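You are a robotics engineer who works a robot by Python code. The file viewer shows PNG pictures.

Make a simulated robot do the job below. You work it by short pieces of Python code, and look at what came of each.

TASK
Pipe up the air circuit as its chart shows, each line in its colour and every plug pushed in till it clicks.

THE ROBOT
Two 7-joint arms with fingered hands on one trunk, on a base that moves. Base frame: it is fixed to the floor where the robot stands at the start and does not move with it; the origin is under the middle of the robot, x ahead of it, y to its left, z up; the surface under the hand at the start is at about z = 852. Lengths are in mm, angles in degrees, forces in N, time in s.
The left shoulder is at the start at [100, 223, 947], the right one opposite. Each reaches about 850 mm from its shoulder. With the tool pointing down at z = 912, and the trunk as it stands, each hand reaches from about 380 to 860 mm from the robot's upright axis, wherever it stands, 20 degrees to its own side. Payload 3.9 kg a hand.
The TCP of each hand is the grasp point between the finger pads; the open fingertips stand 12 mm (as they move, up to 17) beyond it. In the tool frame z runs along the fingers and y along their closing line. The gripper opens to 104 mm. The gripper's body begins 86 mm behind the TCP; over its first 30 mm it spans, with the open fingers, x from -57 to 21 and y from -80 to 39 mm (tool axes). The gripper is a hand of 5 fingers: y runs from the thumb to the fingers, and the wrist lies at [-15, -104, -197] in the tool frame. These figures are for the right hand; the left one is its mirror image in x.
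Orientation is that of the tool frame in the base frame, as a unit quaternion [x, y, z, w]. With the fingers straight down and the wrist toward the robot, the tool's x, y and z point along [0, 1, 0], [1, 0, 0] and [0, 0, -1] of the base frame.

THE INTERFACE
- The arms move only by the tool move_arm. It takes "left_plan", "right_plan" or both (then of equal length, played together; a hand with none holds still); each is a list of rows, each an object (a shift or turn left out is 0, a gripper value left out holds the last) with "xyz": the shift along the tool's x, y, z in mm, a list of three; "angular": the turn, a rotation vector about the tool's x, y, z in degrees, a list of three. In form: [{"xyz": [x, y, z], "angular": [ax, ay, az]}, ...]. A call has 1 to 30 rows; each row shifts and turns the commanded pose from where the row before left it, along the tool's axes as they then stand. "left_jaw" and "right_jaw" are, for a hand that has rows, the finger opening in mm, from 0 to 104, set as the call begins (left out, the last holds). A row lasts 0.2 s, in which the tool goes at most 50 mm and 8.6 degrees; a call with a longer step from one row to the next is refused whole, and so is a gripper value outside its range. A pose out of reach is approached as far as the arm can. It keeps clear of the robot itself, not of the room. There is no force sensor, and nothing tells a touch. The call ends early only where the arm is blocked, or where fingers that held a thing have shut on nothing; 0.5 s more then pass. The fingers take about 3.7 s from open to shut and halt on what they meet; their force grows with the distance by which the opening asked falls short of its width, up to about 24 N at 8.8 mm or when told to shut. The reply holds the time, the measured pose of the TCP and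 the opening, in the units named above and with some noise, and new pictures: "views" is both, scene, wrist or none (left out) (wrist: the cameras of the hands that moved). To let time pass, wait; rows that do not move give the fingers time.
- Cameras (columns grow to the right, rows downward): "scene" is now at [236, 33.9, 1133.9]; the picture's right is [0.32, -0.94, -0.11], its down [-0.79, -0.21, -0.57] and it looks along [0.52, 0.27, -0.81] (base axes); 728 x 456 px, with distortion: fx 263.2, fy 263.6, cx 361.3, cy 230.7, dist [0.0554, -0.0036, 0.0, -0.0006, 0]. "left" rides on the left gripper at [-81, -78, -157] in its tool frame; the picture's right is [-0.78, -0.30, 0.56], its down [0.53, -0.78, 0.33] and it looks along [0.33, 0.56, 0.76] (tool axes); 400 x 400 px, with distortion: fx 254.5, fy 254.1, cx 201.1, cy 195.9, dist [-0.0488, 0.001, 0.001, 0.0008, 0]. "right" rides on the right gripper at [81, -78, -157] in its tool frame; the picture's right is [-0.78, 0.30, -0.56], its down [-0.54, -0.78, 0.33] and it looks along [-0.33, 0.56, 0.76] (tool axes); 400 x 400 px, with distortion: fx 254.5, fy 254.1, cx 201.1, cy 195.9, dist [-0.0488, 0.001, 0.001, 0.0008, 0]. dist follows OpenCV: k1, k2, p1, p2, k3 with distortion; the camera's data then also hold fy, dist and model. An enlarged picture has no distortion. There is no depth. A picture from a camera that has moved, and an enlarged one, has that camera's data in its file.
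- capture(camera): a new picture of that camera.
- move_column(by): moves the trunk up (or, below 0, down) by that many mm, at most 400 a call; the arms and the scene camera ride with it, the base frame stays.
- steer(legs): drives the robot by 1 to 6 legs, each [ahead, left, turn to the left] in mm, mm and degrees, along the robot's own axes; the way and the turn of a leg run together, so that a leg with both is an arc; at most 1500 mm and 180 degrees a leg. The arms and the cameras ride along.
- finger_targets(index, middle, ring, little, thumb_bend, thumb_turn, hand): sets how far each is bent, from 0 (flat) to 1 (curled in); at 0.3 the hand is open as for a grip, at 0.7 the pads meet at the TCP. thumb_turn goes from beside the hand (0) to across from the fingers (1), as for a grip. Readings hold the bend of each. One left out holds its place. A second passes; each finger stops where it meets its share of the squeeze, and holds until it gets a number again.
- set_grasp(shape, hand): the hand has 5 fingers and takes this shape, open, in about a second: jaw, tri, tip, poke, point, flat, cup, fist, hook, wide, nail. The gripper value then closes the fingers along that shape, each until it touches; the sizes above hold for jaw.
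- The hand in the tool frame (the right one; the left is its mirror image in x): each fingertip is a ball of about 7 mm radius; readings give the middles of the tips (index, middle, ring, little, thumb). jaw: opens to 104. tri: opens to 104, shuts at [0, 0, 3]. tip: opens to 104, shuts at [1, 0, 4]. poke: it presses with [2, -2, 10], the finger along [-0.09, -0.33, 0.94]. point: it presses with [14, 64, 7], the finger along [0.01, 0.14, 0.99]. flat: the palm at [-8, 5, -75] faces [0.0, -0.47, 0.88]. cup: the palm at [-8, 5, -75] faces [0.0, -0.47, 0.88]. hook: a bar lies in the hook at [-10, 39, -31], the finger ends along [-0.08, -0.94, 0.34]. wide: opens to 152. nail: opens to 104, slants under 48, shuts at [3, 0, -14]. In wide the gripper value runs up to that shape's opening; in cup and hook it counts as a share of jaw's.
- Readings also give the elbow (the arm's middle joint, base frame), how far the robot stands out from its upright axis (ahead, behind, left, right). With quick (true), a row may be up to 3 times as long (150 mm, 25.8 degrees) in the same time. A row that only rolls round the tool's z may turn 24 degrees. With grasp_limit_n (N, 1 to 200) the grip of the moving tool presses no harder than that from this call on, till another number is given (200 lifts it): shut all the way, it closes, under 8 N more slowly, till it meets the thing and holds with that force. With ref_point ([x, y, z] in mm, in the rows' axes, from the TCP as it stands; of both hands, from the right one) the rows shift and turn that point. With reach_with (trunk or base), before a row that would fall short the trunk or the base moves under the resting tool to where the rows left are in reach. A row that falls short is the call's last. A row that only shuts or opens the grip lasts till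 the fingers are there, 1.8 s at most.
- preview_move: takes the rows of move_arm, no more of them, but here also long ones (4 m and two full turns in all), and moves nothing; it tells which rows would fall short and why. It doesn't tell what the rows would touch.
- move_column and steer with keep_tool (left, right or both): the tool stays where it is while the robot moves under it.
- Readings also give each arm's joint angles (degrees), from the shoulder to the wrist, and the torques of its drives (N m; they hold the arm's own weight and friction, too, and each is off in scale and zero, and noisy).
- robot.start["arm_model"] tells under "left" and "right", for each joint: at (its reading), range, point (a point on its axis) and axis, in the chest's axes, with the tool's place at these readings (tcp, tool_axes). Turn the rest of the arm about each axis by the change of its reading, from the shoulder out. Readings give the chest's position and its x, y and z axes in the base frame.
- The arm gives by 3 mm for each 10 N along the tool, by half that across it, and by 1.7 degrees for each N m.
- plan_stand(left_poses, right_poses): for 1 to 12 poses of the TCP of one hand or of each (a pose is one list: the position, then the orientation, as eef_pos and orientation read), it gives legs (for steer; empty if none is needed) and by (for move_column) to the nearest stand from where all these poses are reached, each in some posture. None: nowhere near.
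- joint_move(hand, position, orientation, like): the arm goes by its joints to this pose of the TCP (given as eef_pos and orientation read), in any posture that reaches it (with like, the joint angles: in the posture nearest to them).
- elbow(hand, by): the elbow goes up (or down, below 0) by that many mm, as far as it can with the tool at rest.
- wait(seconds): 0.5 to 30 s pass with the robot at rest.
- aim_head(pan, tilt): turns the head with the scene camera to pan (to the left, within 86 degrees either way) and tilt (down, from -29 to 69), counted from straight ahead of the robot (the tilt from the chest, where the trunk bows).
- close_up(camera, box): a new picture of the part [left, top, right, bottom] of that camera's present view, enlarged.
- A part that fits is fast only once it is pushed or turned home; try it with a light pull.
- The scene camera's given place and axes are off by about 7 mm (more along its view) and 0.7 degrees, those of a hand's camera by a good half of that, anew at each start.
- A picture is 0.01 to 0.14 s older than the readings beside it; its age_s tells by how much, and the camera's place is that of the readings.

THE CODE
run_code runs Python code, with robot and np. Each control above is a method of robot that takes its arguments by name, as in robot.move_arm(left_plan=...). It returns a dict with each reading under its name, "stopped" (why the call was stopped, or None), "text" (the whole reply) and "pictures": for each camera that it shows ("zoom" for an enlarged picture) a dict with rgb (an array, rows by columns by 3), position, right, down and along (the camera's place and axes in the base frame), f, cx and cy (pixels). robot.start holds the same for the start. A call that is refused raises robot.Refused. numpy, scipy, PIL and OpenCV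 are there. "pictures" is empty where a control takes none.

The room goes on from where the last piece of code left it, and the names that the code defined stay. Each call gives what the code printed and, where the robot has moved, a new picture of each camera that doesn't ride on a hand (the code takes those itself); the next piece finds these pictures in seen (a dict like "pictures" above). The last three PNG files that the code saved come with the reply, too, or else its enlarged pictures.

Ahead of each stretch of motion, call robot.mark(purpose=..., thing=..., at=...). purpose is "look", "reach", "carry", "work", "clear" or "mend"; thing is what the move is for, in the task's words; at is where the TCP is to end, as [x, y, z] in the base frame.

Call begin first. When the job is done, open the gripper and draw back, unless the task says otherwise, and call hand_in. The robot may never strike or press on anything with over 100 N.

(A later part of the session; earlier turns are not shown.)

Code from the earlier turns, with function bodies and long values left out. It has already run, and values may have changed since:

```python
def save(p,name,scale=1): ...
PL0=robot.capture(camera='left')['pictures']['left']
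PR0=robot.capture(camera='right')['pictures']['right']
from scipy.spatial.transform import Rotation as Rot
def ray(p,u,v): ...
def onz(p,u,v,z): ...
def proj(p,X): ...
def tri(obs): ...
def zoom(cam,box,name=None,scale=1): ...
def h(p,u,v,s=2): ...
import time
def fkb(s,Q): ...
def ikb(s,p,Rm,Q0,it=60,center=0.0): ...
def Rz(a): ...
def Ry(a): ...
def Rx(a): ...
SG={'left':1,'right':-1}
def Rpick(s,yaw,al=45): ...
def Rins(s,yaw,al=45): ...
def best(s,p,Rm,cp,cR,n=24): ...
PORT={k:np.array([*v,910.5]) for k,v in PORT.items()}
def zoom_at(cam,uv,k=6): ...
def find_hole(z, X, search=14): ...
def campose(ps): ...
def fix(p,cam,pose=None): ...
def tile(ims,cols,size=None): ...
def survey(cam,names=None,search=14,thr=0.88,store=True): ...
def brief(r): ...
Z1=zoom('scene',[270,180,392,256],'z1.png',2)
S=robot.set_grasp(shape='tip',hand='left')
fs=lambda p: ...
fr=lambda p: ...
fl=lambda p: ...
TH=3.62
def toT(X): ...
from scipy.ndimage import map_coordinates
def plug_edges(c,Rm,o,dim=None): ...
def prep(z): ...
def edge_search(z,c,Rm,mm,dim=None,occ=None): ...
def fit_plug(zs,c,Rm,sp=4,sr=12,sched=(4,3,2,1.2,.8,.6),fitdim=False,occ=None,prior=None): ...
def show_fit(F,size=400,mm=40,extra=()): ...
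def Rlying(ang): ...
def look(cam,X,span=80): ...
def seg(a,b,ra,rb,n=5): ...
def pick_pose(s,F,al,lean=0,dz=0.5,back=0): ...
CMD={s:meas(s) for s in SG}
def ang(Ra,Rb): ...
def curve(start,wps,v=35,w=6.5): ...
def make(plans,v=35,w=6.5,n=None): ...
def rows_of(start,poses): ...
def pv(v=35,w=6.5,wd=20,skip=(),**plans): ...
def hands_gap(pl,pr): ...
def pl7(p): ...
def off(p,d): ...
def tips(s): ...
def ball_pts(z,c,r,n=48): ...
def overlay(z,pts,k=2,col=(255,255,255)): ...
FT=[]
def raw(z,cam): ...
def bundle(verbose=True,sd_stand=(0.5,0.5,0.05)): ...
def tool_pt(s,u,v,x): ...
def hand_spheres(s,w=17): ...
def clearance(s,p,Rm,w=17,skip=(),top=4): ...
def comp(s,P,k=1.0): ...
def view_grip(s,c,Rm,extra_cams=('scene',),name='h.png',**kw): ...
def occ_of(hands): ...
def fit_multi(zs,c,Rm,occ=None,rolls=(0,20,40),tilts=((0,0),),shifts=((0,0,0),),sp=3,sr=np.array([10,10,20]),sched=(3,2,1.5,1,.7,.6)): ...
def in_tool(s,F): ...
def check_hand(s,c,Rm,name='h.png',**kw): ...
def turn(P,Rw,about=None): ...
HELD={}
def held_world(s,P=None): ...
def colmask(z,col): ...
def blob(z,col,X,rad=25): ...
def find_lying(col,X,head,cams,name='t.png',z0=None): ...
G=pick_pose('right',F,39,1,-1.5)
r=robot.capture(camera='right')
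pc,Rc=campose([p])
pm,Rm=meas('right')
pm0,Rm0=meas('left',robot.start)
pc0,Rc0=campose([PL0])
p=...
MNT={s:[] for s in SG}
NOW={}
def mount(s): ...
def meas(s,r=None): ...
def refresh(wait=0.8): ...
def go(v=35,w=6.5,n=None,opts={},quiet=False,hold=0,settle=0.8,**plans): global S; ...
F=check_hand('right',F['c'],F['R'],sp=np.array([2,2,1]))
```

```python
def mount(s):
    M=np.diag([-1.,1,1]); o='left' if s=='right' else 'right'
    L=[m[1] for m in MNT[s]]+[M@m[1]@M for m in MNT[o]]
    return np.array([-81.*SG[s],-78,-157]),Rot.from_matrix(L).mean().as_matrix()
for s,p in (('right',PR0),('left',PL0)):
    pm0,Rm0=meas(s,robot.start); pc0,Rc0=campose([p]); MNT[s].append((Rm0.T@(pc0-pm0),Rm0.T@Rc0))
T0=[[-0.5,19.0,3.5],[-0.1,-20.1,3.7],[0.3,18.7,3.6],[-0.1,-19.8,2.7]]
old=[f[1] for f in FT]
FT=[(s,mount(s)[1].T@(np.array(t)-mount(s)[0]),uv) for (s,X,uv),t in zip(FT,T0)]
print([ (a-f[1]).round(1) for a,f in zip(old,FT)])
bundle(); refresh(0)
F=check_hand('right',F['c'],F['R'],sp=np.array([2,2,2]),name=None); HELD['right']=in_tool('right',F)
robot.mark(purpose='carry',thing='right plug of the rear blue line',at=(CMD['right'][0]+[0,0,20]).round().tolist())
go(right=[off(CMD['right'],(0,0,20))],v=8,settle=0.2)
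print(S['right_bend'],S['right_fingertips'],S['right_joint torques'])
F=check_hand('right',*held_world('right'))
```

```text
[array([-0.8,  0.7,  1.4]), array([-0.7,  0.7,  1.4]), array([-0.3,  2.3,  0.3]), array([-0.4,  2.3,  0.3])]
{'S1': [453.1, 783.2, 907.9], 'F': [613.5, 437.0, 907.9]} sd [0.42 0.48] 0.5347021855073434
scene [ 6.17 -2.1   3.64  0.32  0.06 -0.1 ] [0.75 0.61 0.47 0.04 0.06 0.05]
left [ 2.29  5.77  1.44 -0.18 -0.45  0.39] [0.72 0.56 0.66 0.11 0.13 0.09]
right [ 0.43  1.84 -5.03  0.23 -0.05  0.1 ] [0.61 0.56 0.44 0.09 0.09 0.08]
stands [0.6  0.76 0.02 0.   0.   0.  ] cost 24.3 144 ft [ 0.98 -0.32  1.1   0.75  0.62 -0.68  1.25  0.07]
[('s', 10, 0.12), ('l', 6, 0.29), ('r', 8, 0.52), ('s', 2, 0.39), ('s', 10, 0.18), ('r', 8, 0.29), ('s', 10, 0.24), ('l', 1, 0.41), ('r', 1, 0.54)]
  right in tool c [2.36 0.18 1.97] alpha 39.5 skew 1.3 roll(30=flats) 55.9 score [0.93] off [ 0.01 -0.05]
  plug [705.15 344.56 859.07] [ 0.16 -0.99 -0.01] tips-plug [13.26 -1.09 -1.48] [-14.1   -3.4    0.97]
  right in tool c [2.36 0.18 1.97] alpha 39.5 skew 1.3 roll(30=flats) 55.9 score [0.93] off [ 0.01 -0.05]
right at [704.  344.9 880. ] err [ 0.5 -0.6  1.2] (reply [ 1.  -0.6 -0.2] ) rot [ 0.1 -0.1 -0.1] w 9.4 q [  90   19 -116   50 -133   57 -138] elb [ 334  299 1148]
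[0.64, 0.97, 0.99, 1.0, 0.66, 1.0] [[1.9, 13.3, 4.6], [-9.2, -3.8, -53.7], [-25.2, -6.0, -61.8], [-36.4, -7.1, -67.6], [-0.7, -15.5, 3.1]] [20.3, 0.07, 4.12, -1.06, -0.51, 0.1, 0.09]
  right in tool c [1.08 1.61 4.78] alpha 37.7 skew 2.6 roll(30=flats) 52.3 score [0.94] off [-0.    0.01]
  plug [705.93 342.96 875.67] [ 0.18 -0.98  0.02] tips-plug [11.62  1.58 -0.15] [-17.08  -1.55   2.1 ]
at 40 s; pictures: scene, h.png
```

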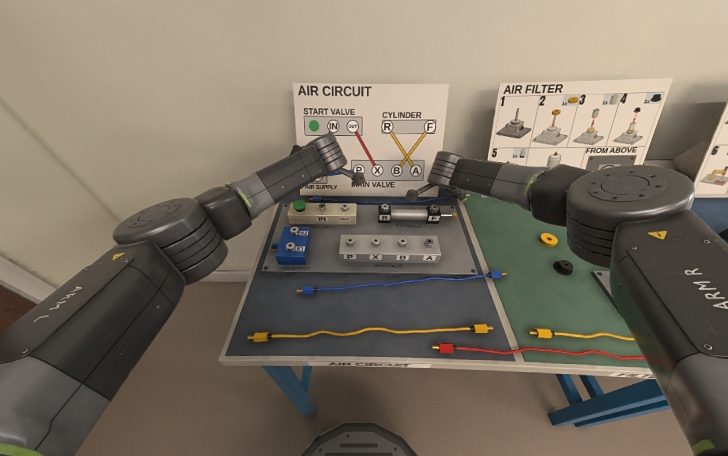

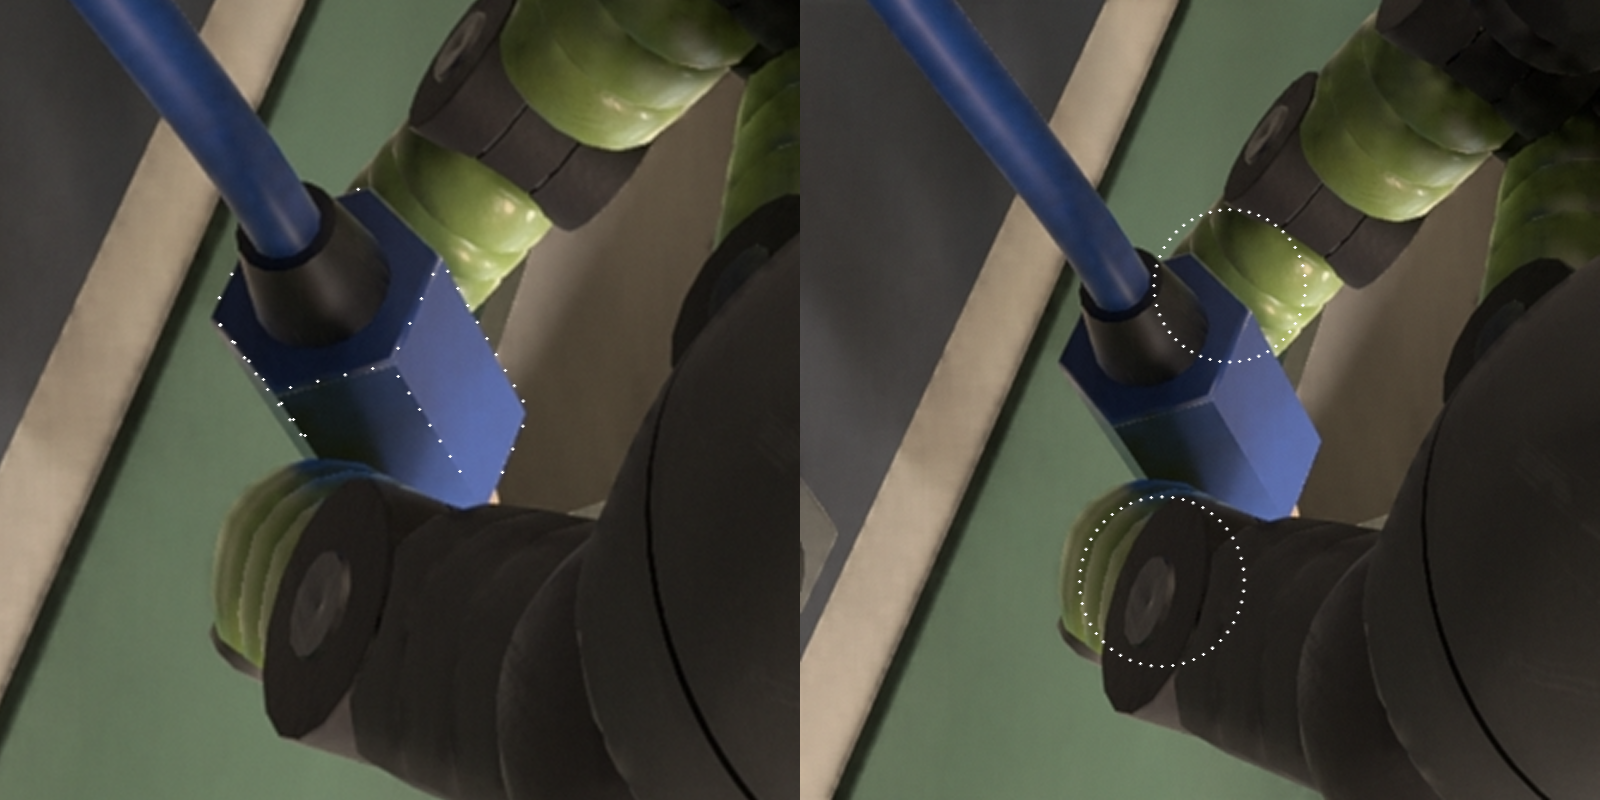

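```python
HELD['right']=in_tool('right',F)
def handpic(s):
    u=205 if s=='left' else 195
    return zoom(s,[u-34,206,u+34,274])['rgb']
i0=handpic('right')
go(right=[off(CMD['right'],(0,0,6))],n=4,opts=dict(right_jaw=0,grasp_limit_n=13),settle=0.2)
i1=handpic('right')
print(S['right_bend'],S['right_fingertips'],S['right_joint torques'])
F=check_hand('right',*held_world('right'))
i2=handpic('right'); save(np.hstack([i0,i1,i2]),'t.png',1.3)
```

```text
right in tool c [1.08 1.61 4.78] alpha 37.7 skew 2.6 roll(30=flats) 52.3 score [0.94] off [-0.    0.01]
right at [703.1 343.3 886.4] err [-0.4 -2.2  1.6] (reply [-0.6 -0.6  1.1] ) rot [ 0.1 -0.  -0. ] w 8.7 q [  90   20 -116   51 -132   58 -139] elb [ 329  302 1157]
[0.64, 1.0, 1.0, 1.0, 0.66, 1.0] [[1.0, 12.4, 4.4], [-9.4, -2.0, -56.9], [-25.5, -4.7, -65.2], [-37.0, -5.5, -70.8], [-0.1, -14.8, 2.8]] [20.43, 0.19, 4.07, -0.97, -0.54, 0.11, 0.1]
  right in tool c [0.08 2.25 5.86] alpha 36.9 skew 2.0 roll(30=flats) 52.5 score [0.95] off [0.01 0.01]
  plug [705.88 340.01 881.86] [ 0.17 -0.99  0.04] tips-plug [10.    2.35  0.75] [-17.17   0.56   2.19]
at 41 s; pictures: scene, h.png, t.png
```

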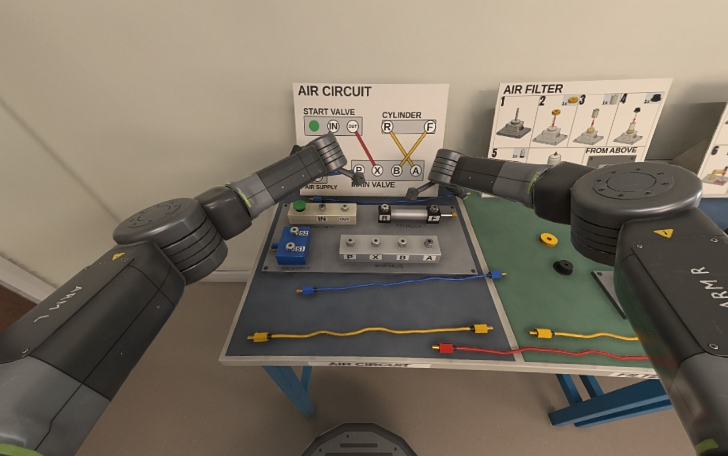

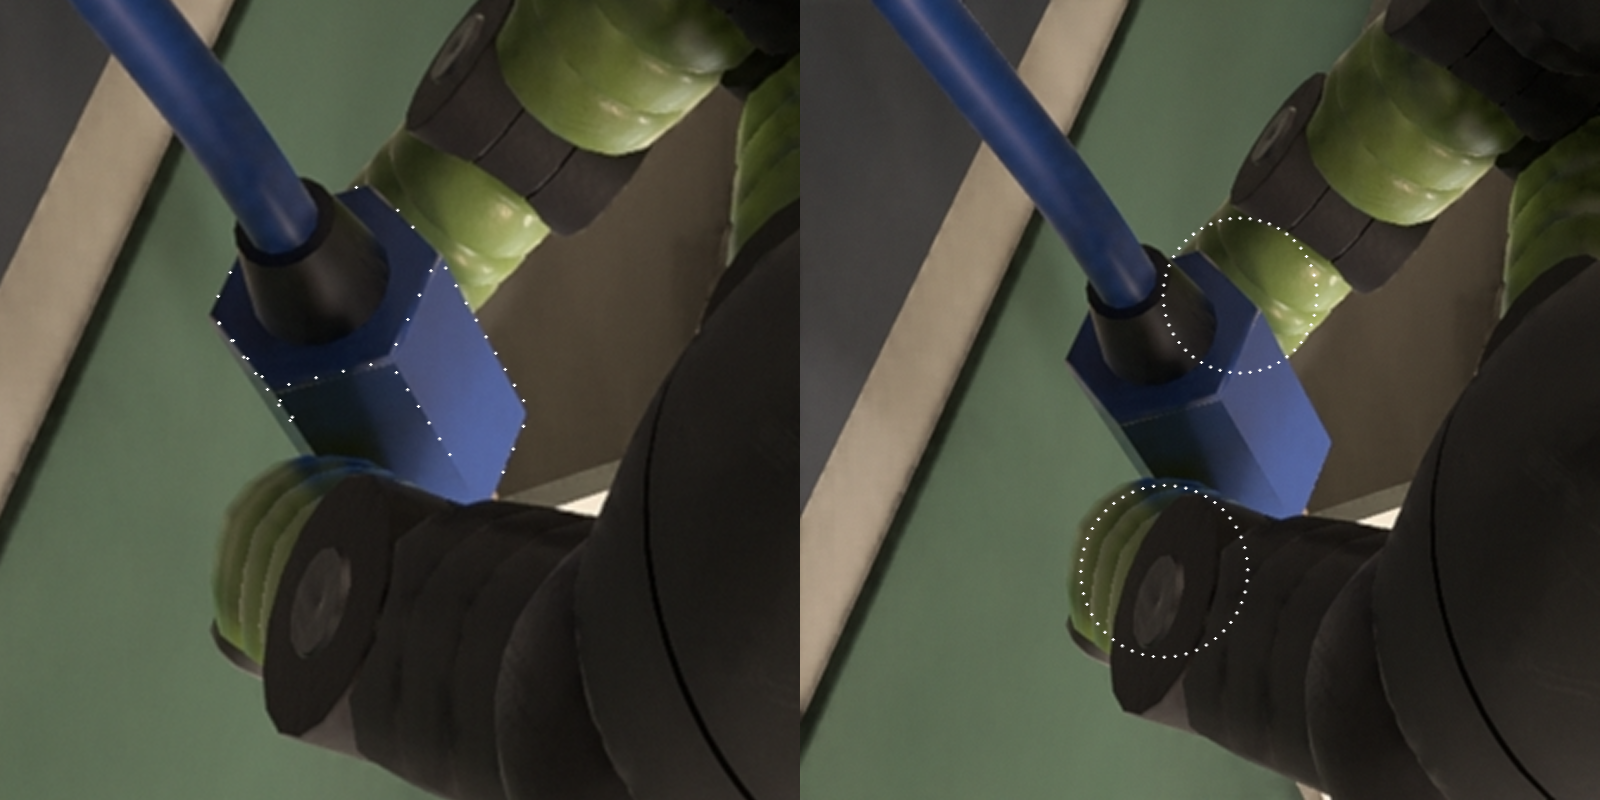

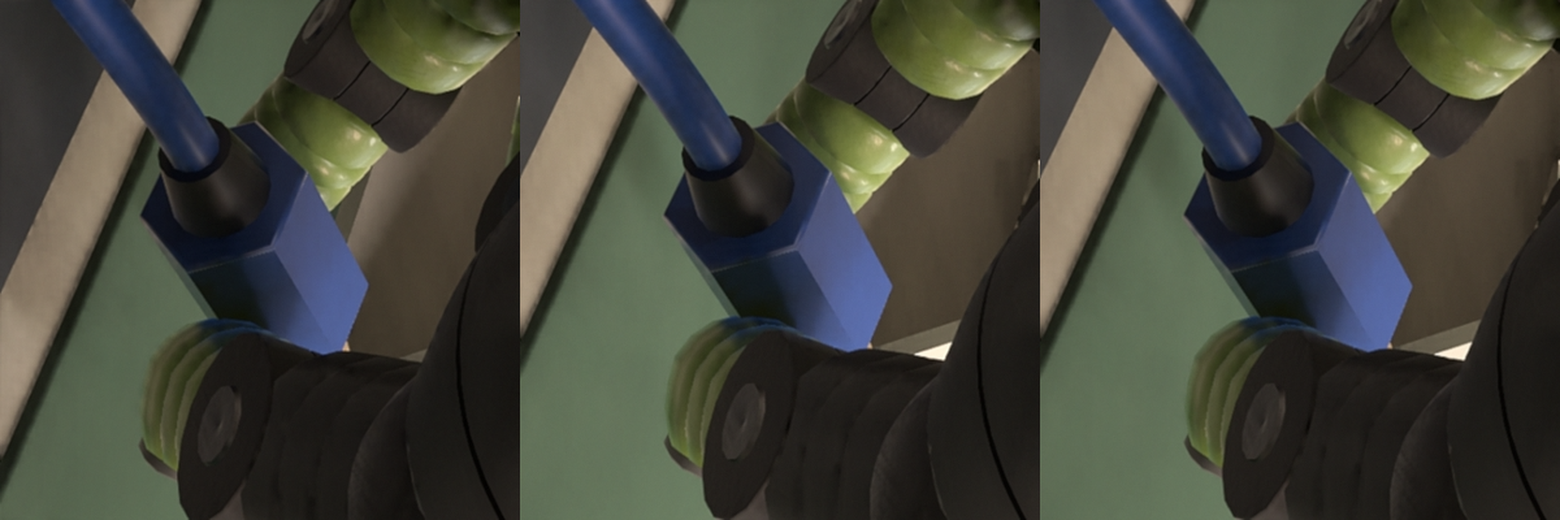

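```python
W=[off(CMD['right'],(-4,25,5)),off(CMD['right'],(-4,110,5))]
pv(right=W,v=14,wd=15)
robot.mark(purpose='carry',thing='rear blue line',at=W[-1][0].round().tolist())
print(hands_gap(CMD['left'],W[-1]))
```

```text
10 rows: every row is in reach
right fingertips at the last pose, as now bent (base frame): [[704.0, 454.0, 886.0], [685.0, 483.0, 940.0], [684.0, 475.0, 956.0], [684.0, 469.0, 968.0], [679.0, 451.0, 888.0]]
  right [('index/chart', (10.1, 9)), ('thumb/board', (19.4, 4)), ('mid/chart', (19.8, 9)), ('thumb/F', (21.1, 5)), ('thumb/cyl', (21.7, 6))]
  hands apart (2, 'cam', 'cam')
(2, 'cam', 'cam')
at 41 s; pictures: scene
```

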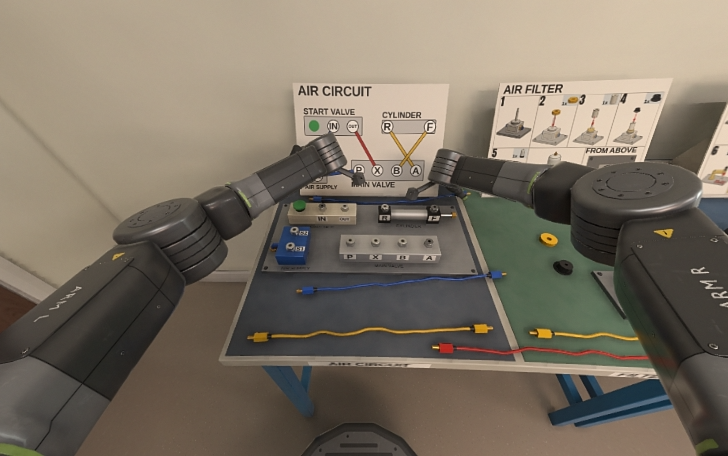

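```python
go(right=[off(CMD['right'],(-4,25,2)),off(CMD['right'],(-4,70,2))],left=[off(CMD['left'],(0,20,0))],v=14,settle=0.2)
z=zoom('scene',[270,150,490,250],'z1.png',2)
HL=robot.capture(camera='left')['pictures']['left']; HR=robot.capture(camera='right')['pictures']['right']
save(np.hstack([HL['rgb'],HR['rgb'],handpic('right')]),'h.png',1.3)
```

```text
right at [695.2 415.6 886.7] err [ 0.2  0.5 -0.1] (reply [-0.4  1.1  0.7] ) rot [0.1 0.1 0. ] w 8.7 q [  90   11 -115   49 -132   63 -136] elb [ 338  345 1152]
left at [667.7 832.  925.8] err [-0.9 -2.4  1.3] (reply [-2.3 -0.   2.4] ) rot [-0.2  0.   0.1] w 25.6 q [ 78  10 -77  50  19 -76  36] elb [ 290  874 1096]
at 43 s; pictures: scene, z1.png, h.png
```

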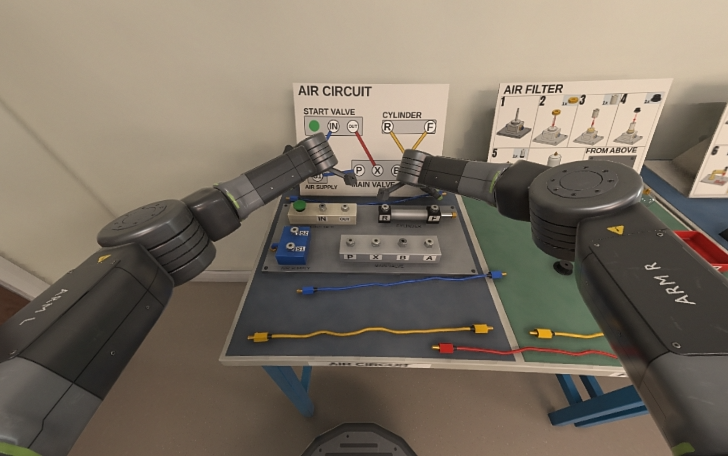

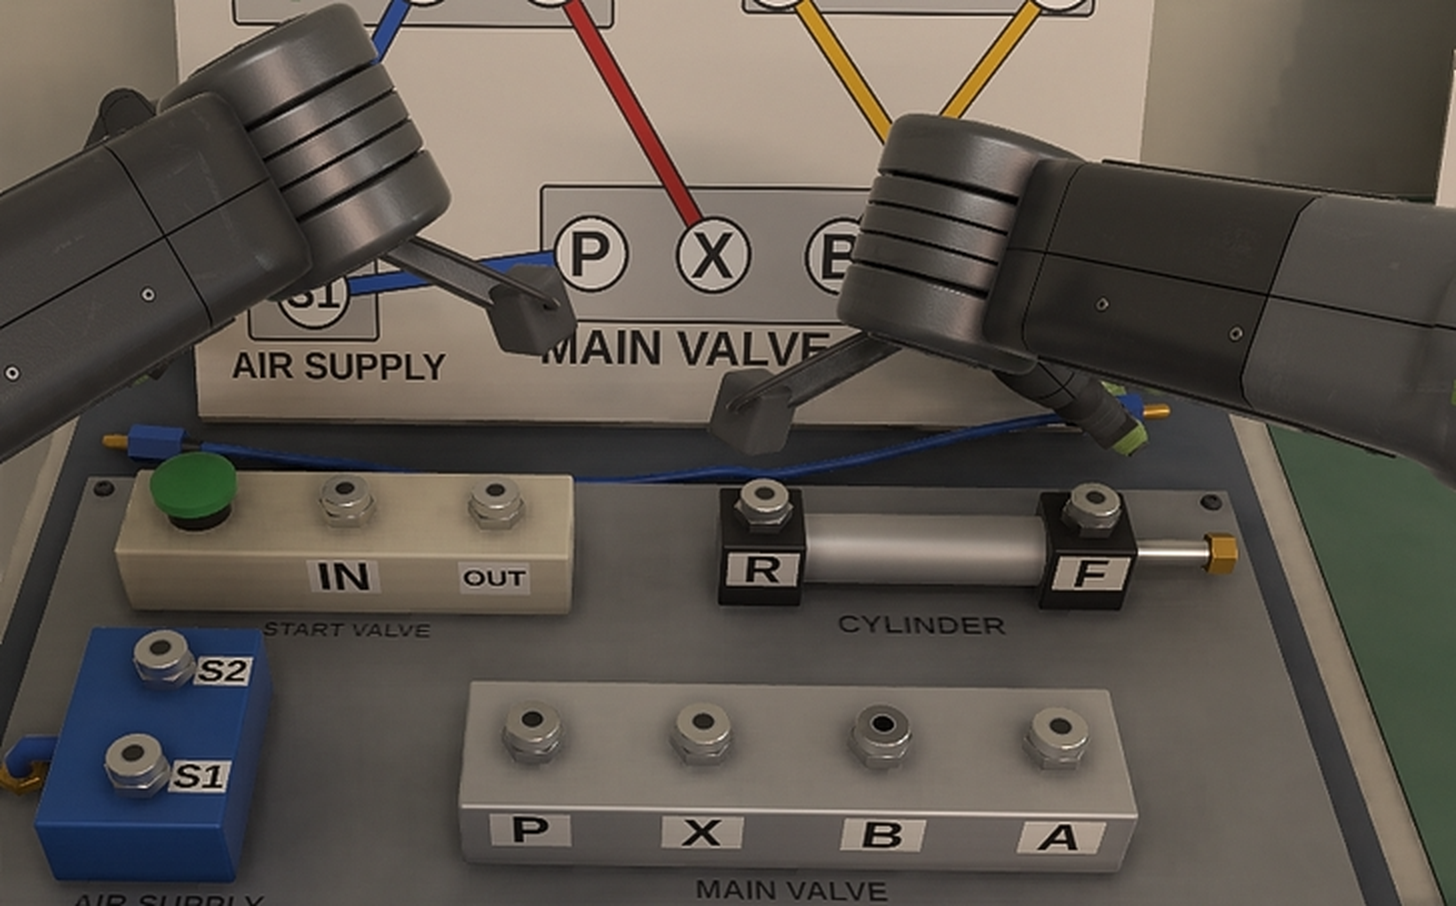

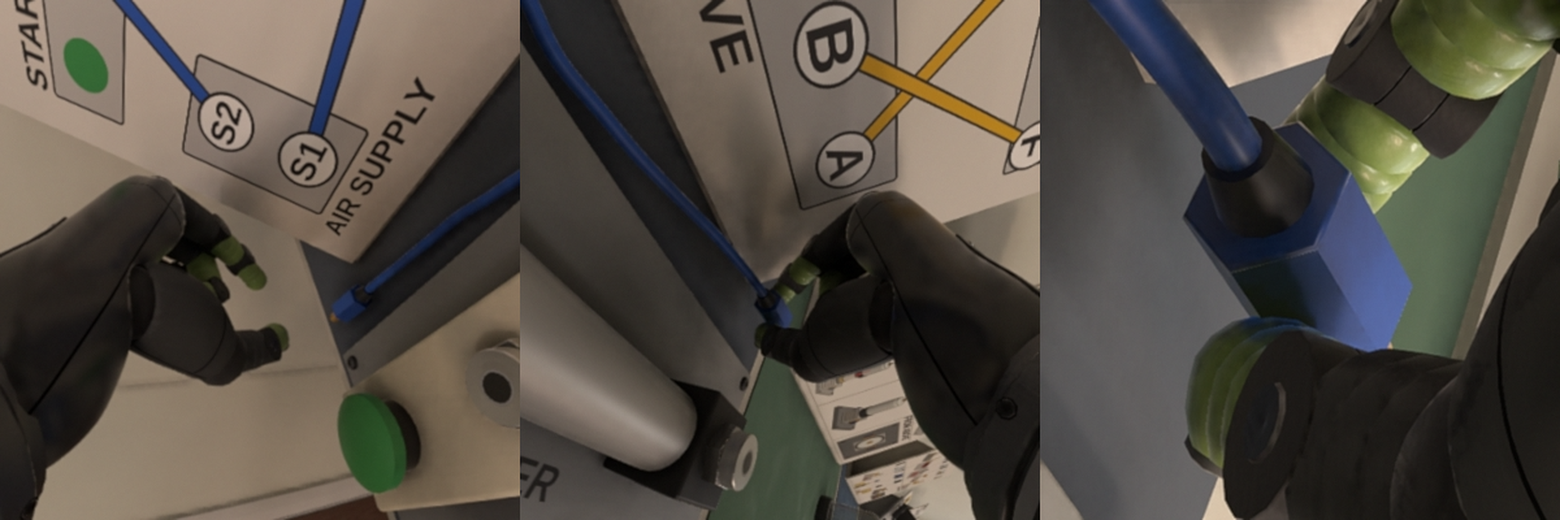

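```python
ZP=858.7
F=find_lying('b',Rz(TH)@[724,797,ZP],93,['left','scene'])
z=look('scene',Rz(TH)@[724,830,ZP]); save(z,'z1.png',2)
print(toT(onz(*h(fs(Z1),170,120),851)),toT(onz(*h(fs(Z1),140,120),850)),toT(onz(*h(fs(Z1),60,420),851)),toT(onz(*h(fs(Z1),25,420),850)))
for dy in (0,15,25,30): print(dy,clearance('left',*off(pick_pose('left',F,39,0,0),(0,dy,0)),25,top=6))
```

```text
plug [670.75 839.18 858.67] T [722.39 795.15 858.67] head 88.2 [0, 0.8] [0.   0.   0.04 0.02]
[768.51 837.81 851.  ] [769.6  846.21 850.  ] [653.99 839.57 851.  ] [654.86 848.43 850.  ]
0 [('index/chart', -9.0), ('thumb/board', -3.6), ('index/table', 0.0), ('thumb/table', 0.1), ('thumb/start', 1.9), ('mid/chart', 2.7)]
15 [('index/chart', -5.0), ('thumb/board', -3.6), ('index/table', 0.0), ('thumb/table', 0.1), ('thumb/start', 1.9), ('thumb/button', 6.4)]
25 [('thumb/board', -3.6), ('index/table', 0.0), ('thumb/table', 0.1), ('index/chart', 1.5), ('thumb/start', 2.2), ('thumb/button', 6.4)]
30 [('thumb/board', -2.7), ('index/table', 0.0), ('thumb/table', 0.1), ('thumb/start', 3.8), ('index/chart', 5.7), ('thumb/button', 6.7)]
at 43 s; pictures: t.png, z1.png
```

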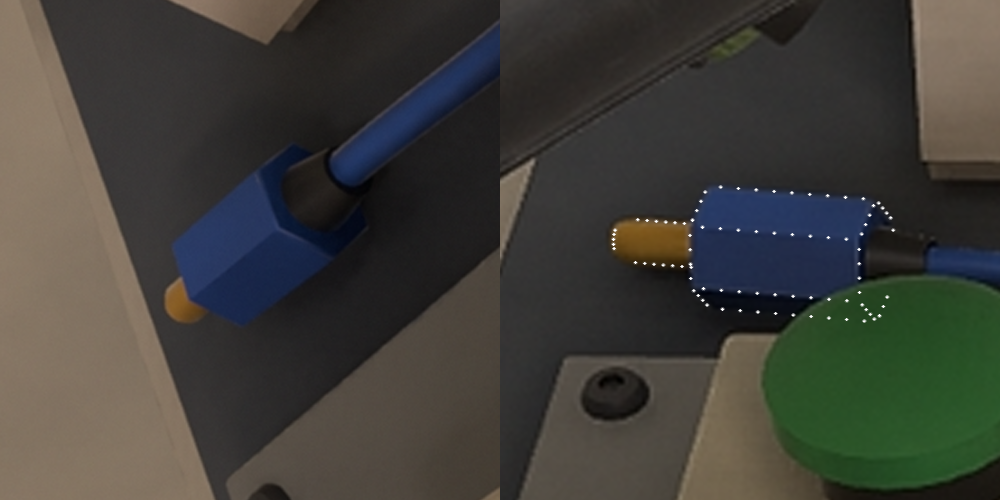

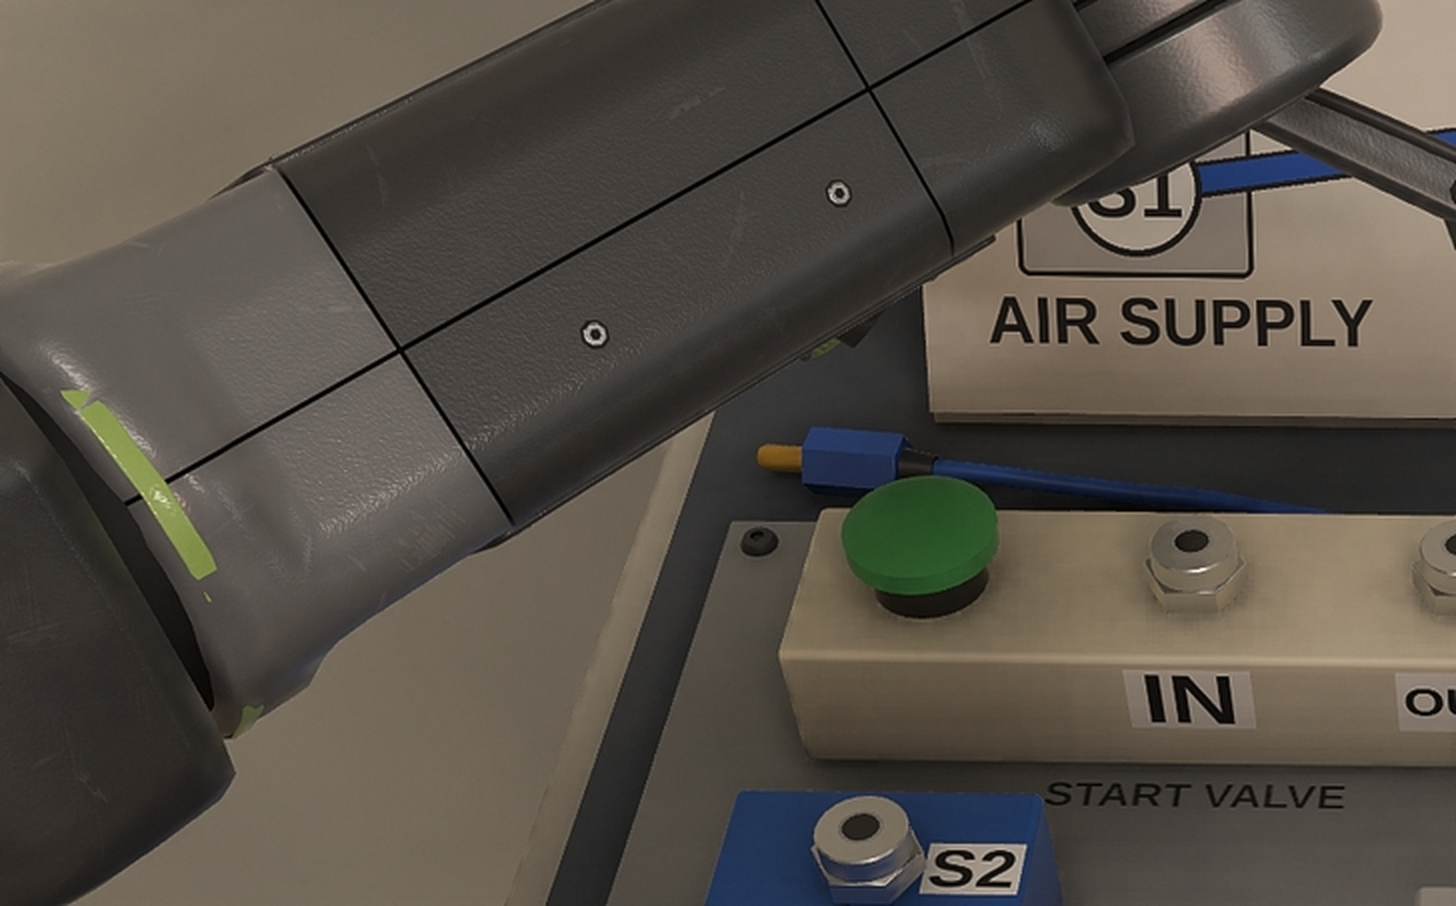

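```python
def edge_search(z,c,Rm,mm,dim=None,occ=None):
    P,Tn,vis,kind=plug_edges(c,Rm,z['position'],dim)
    uv=proj(z,P); t=proj(z,P+Tn*.1)-uv; t/=np.linalg.norm(t,axis=1)[:,None]+1e-12; n=np.c_[-t[:,1],t[:,0]]
    H,W=z['rgb'].shape[:2]; ppm=z['f']/((c-z['position'])@z['along'])
    vis&=(uv[:,0]>3)&(uv[:,0]<W-4)&(uv[:,1]>3)&(uv[:,1]<H-4)
    vis&=map_coordinates(z['green'],[uv[:,1],uv[:,0]],order=0)==0
    for v in PORT.values(): vis&=~((np.linalg.norm(P[:,:2]-v[:2],axis=1)<9)&(P[:,2]<v[2]-.5)&(kind>0))
    if occ is not None:
        D=z['position']-P; L=np.linalg.norm(D,axis=1); D/=L[:,None]
        w=occ[None,:,:3]-P[:,None]; tt=(w*D[:,None]).sum(2)
        vis&=~((tt>0)&(tt<L[:,None])&((w**2).sum(2)-tt**2<occ[:,3]**2)).any(1)
    s=np.linspace(-mm*ppm,mm*ppm,61); Q=uv[:,None]+n[:,None]*s[None,:,None]; G=0
    for ch in range(3):
        G=G+(map_coordinates(z['g'][0][...,ch],[Q[...,1],Q[...,0]],order=1)*n[:,:1]+map_coordinates(z['g'][1][...,ch],[Q[...,1],Q[...,0]],order=1)*n[:,1:])**2
    G=np.sqrt(G); pk=np.zeros_like(G); pk[:,1:-1]=(G[:,1:-1]>=G[:,:-2])&(G[:,1:-1]>=G[:,2:])
    sc=pk*np.sqrt(G)*(G>1.5)*np.exp(-(s/(mm*ppm))**2*.7); j=sc.argmax(1); g=G[np.arange(len(j)),j]*(sc.max(1)>0)
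    return dict(tg=uv+n*s[j][:,None],n=n,w=vis*np.minimum(g/8,1),ppm=ppm,vis=vis,g0=np.minimum(G[:,30]/10,1),uv=uv)
G=off(pick_pose('left',F,39,1,0),(3,39,28))
go(right=[off(CMD['right'],(0,39,0))],left=[G],v=14,settle=0.2)
F=find_lying('b',F['c']+Rz(TH)@[3,39,0],88,['left'])
print(clearance('left',*pick_pose('left',F,39,1,0),27,top=6))
HL=robot.capture(camera='left')['pictures']['left']; HR=robot.capture(camera='right')['pictures']['right']
save(np.hstack([HL['rgb'],HR['rgb'],handpic('right')]),'h.png',1.3)
```

```text
right at [692.6 455.1 888.5] err [0.1 1.1 1.7] (reply [0.7 0.9 0.6] ) rot [ 0.  -0.1  0. ] w 8.7 q [  89    6 -115   44 -131   65 -136] elb [ 336  378 1149]
left at [673.  873.3 891.7] err [ 1.8 -2.9  2.4] (reply [ 0.2 -1.1  2. ] ) rot [-0.4 -0.1  0.2] w 25.6 q [ 76  13 -77  46  21 -68  26] elb [ 282  889 1085]
plug [670.06 879.73 858.66] T [724.27 835.67 858.66] head 88.8 [0.92] [ 0.04 -0.05]
[('thumb/table', -0.3), ('index/table', 0.4), ('thumb/board', 3.3), ('thumb/start', 7.3), ('thumb/button', 9.0), ('cam/IN', 11.4)]
at 46 s; pictures: scene, t.png, h.png
```

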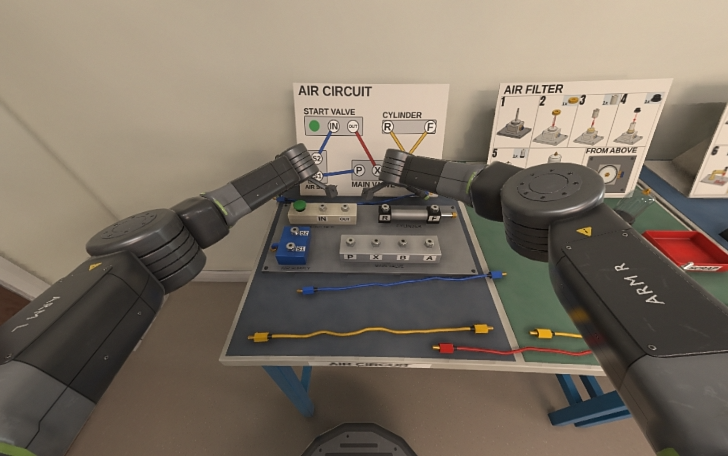

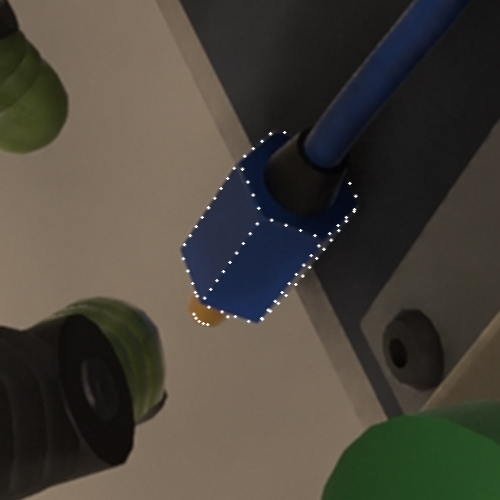

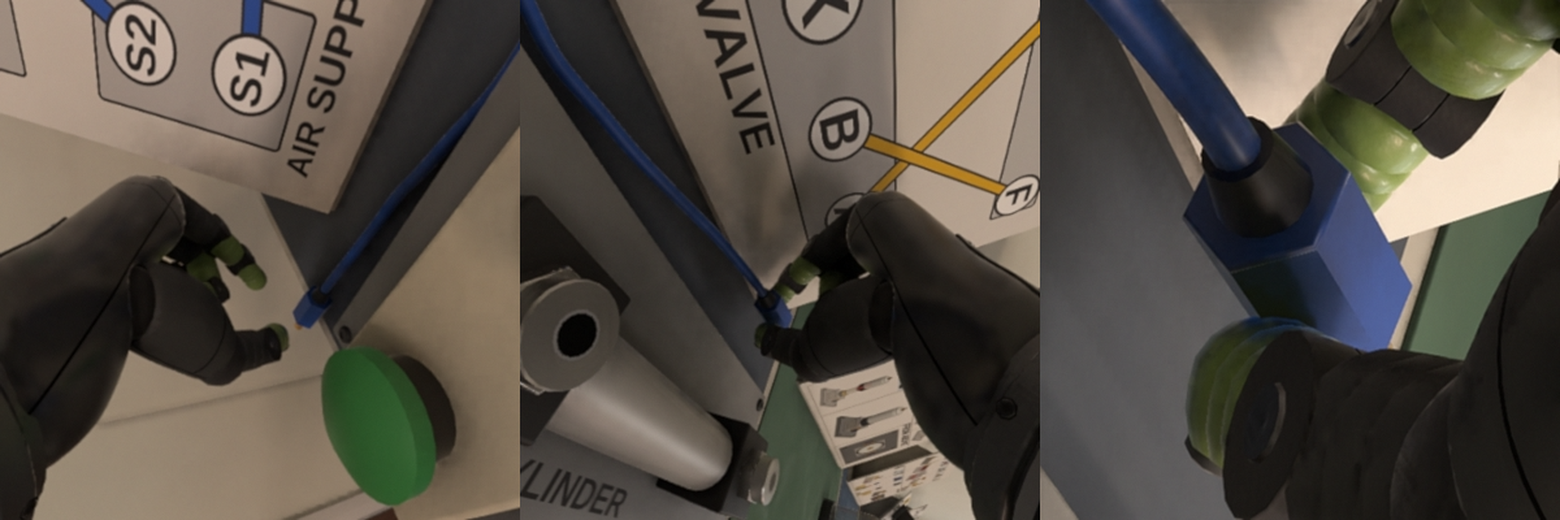

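```python
G=pick_pose('left',F,38,0,-1.2)
robot.mark(purpose='reach',thing='left plug of the rear blue line',at=G[0].round().tolist())
go(left=[comp('left',off(G,(0,0,12)),.8),comp('left',G,.8)],v=10,settle=0.2)
print(S['left_bend'],S['left_fingertips'],S['left_joint torques'])
F=check_hand('left',F['c'],F['R'],sp=np.array([1.5,1.5,1]))
HL=robot.capture(camera='left')['pictures']['left']; save(HL,'l.png',1.5)
```

```text
left at [669.9 876.3 861.9] err [ 1.3 -3.7  3.8] (reply [-0.1 -3.1  2.7] ) rot [ 0.1 -0.6  0.1] w 24.5 q [ 74  11 -77  42  20 -65  27] elb [ 282  882 1073]
[0.61, 0.93, 0.95, 0.96, 0.61, 1.0] [[-0.4, 18.2, 3.9], [8.8, -4.4, -47.1], [25.0, -7.7, -55.0], [36.8, -8.5, -60.6], [-0.1, -20.1, 3.7]] [15.98, 1.4, 2.19, 0.34, -0.06, -0.06, 0.18]
  left in tool c [ 0.38 -1.12  4.93] alpha 37.4 skew 0.4 roll(30=flats) 59.3 score [0.92] off [0.09 0.06]
  plug [668.85 879.66 858.26] [0.03 1.   0.01] tips-plug [19.15 -2.83  0.52] [-19.01   0.43   0.49]
at 47 s; pictures: scene, h.png, l.png
```

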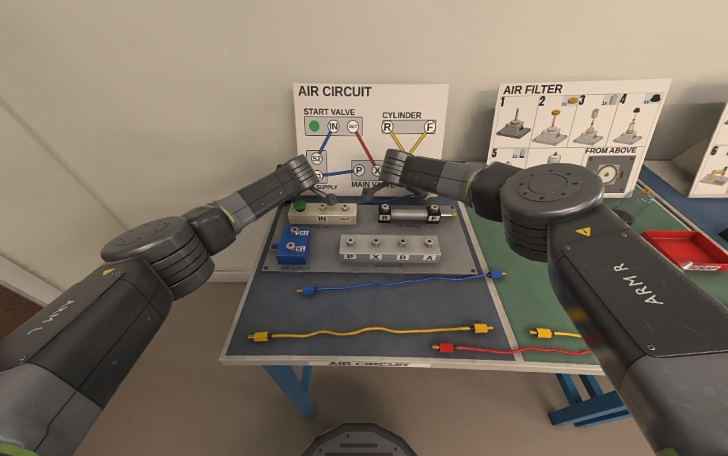

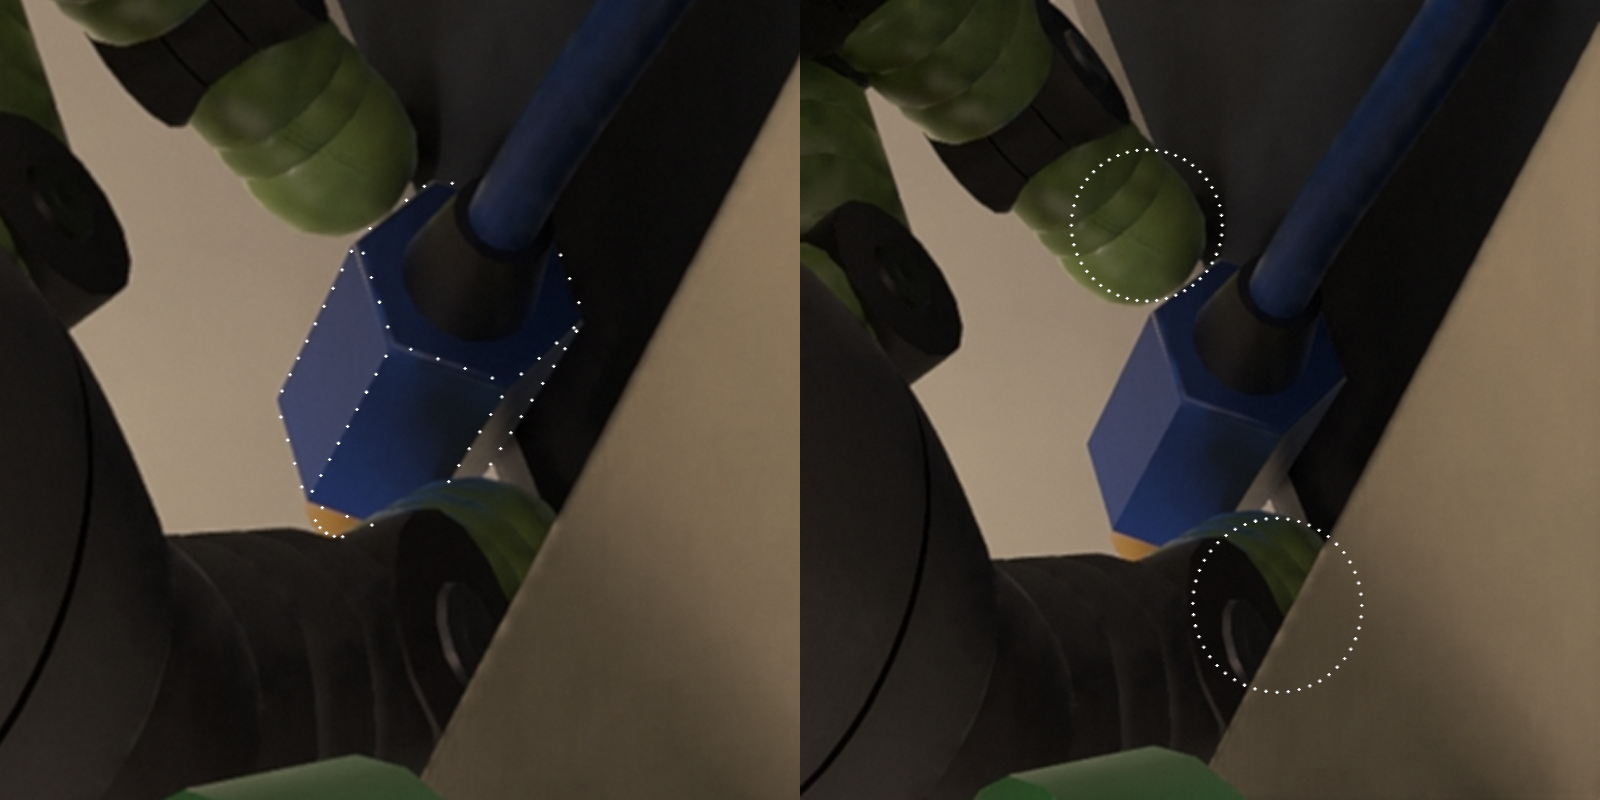

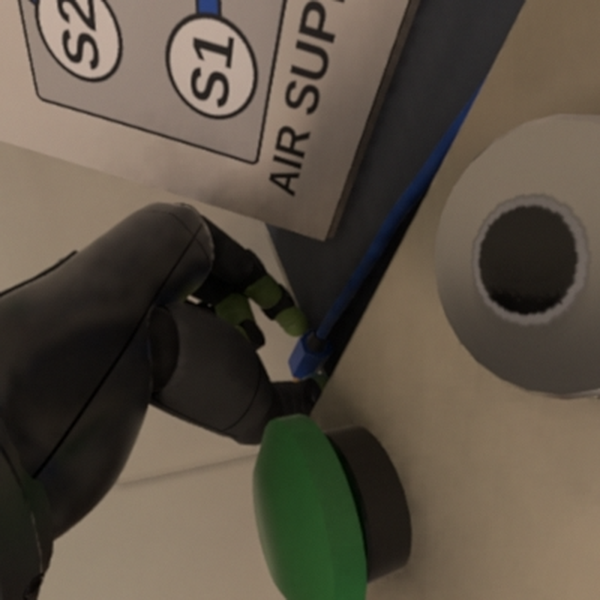

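```python
go(left=[off(CMD['left'],(0,1.5,-1))],n=1,hold=2,opts=dict(left_jaw=0,grasp_limit_n=5),settle=0.2)
i0=handpic('left')
robot.mark(purpose='carry',thing='left plug of the rear blue line',at=(CMD['left'][0]+[0,0,20]).round().tolist())
go(left=[off(CMD['left'],(0,0,20))],v=8,settle=0.2)
i1=handpic('left')
print(S['left_bend'],S['left_fingertips'],S['left_joint torques'])
HELD['left']=(np.array([0,0,4.]),G[1].T@F['R'])
F=check_hand('left',*held_world('left'),sp=1.5)
save(np.hstack([i0,i1,handpic('right')]),'t.png',1.3)
```

```text
left at [669.3 876.2 861.8] err [ 0.8 -5.3  4.7] (reply [ 0.7 -4.7  5.7] ) rot [ 0.2 -0.8 -0. ] w 12.3 q [ 74  11 -77  43  20 -65  27] elb [ 282  882 1073]
left at [669.6 878.1 877.6] err [ 1.2 -3.4  0.5] (reply [-0.6 -2.3  1.5] ) rot [-0.1 -0.2  0.1] w 9.7 q [ 75  13 -76  45  21 -67  26] elb [ 280  890 1081]
[0.63, 0.98, 0.99, 1.0, 0.65, 1.0] [[-0.1, 13.3, 5.5], [8.1, -3.6, -54.4], [25.5, -6.5, -61.7], [36.4, -7.1, -67.0], [1.0, -13.9, 2.2]] [19.57, 1.67, 3.52, 0.9, -0.8, 0.14, 0.1]
  left in tool c [-1.27  0.88  4.79] alpha 37.0 skew 0.8 roll(30=flats) 1.5 score [0.96] off [ 0.08 -0.08]
  plug [670.58 880.01 873.02] [0.03 1.   0.02] tips-plug [12.49  0.34  0.2 ] [-14.73   1.41   3.39]
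at 50 s; pictures: scene, h.png, t.png
```

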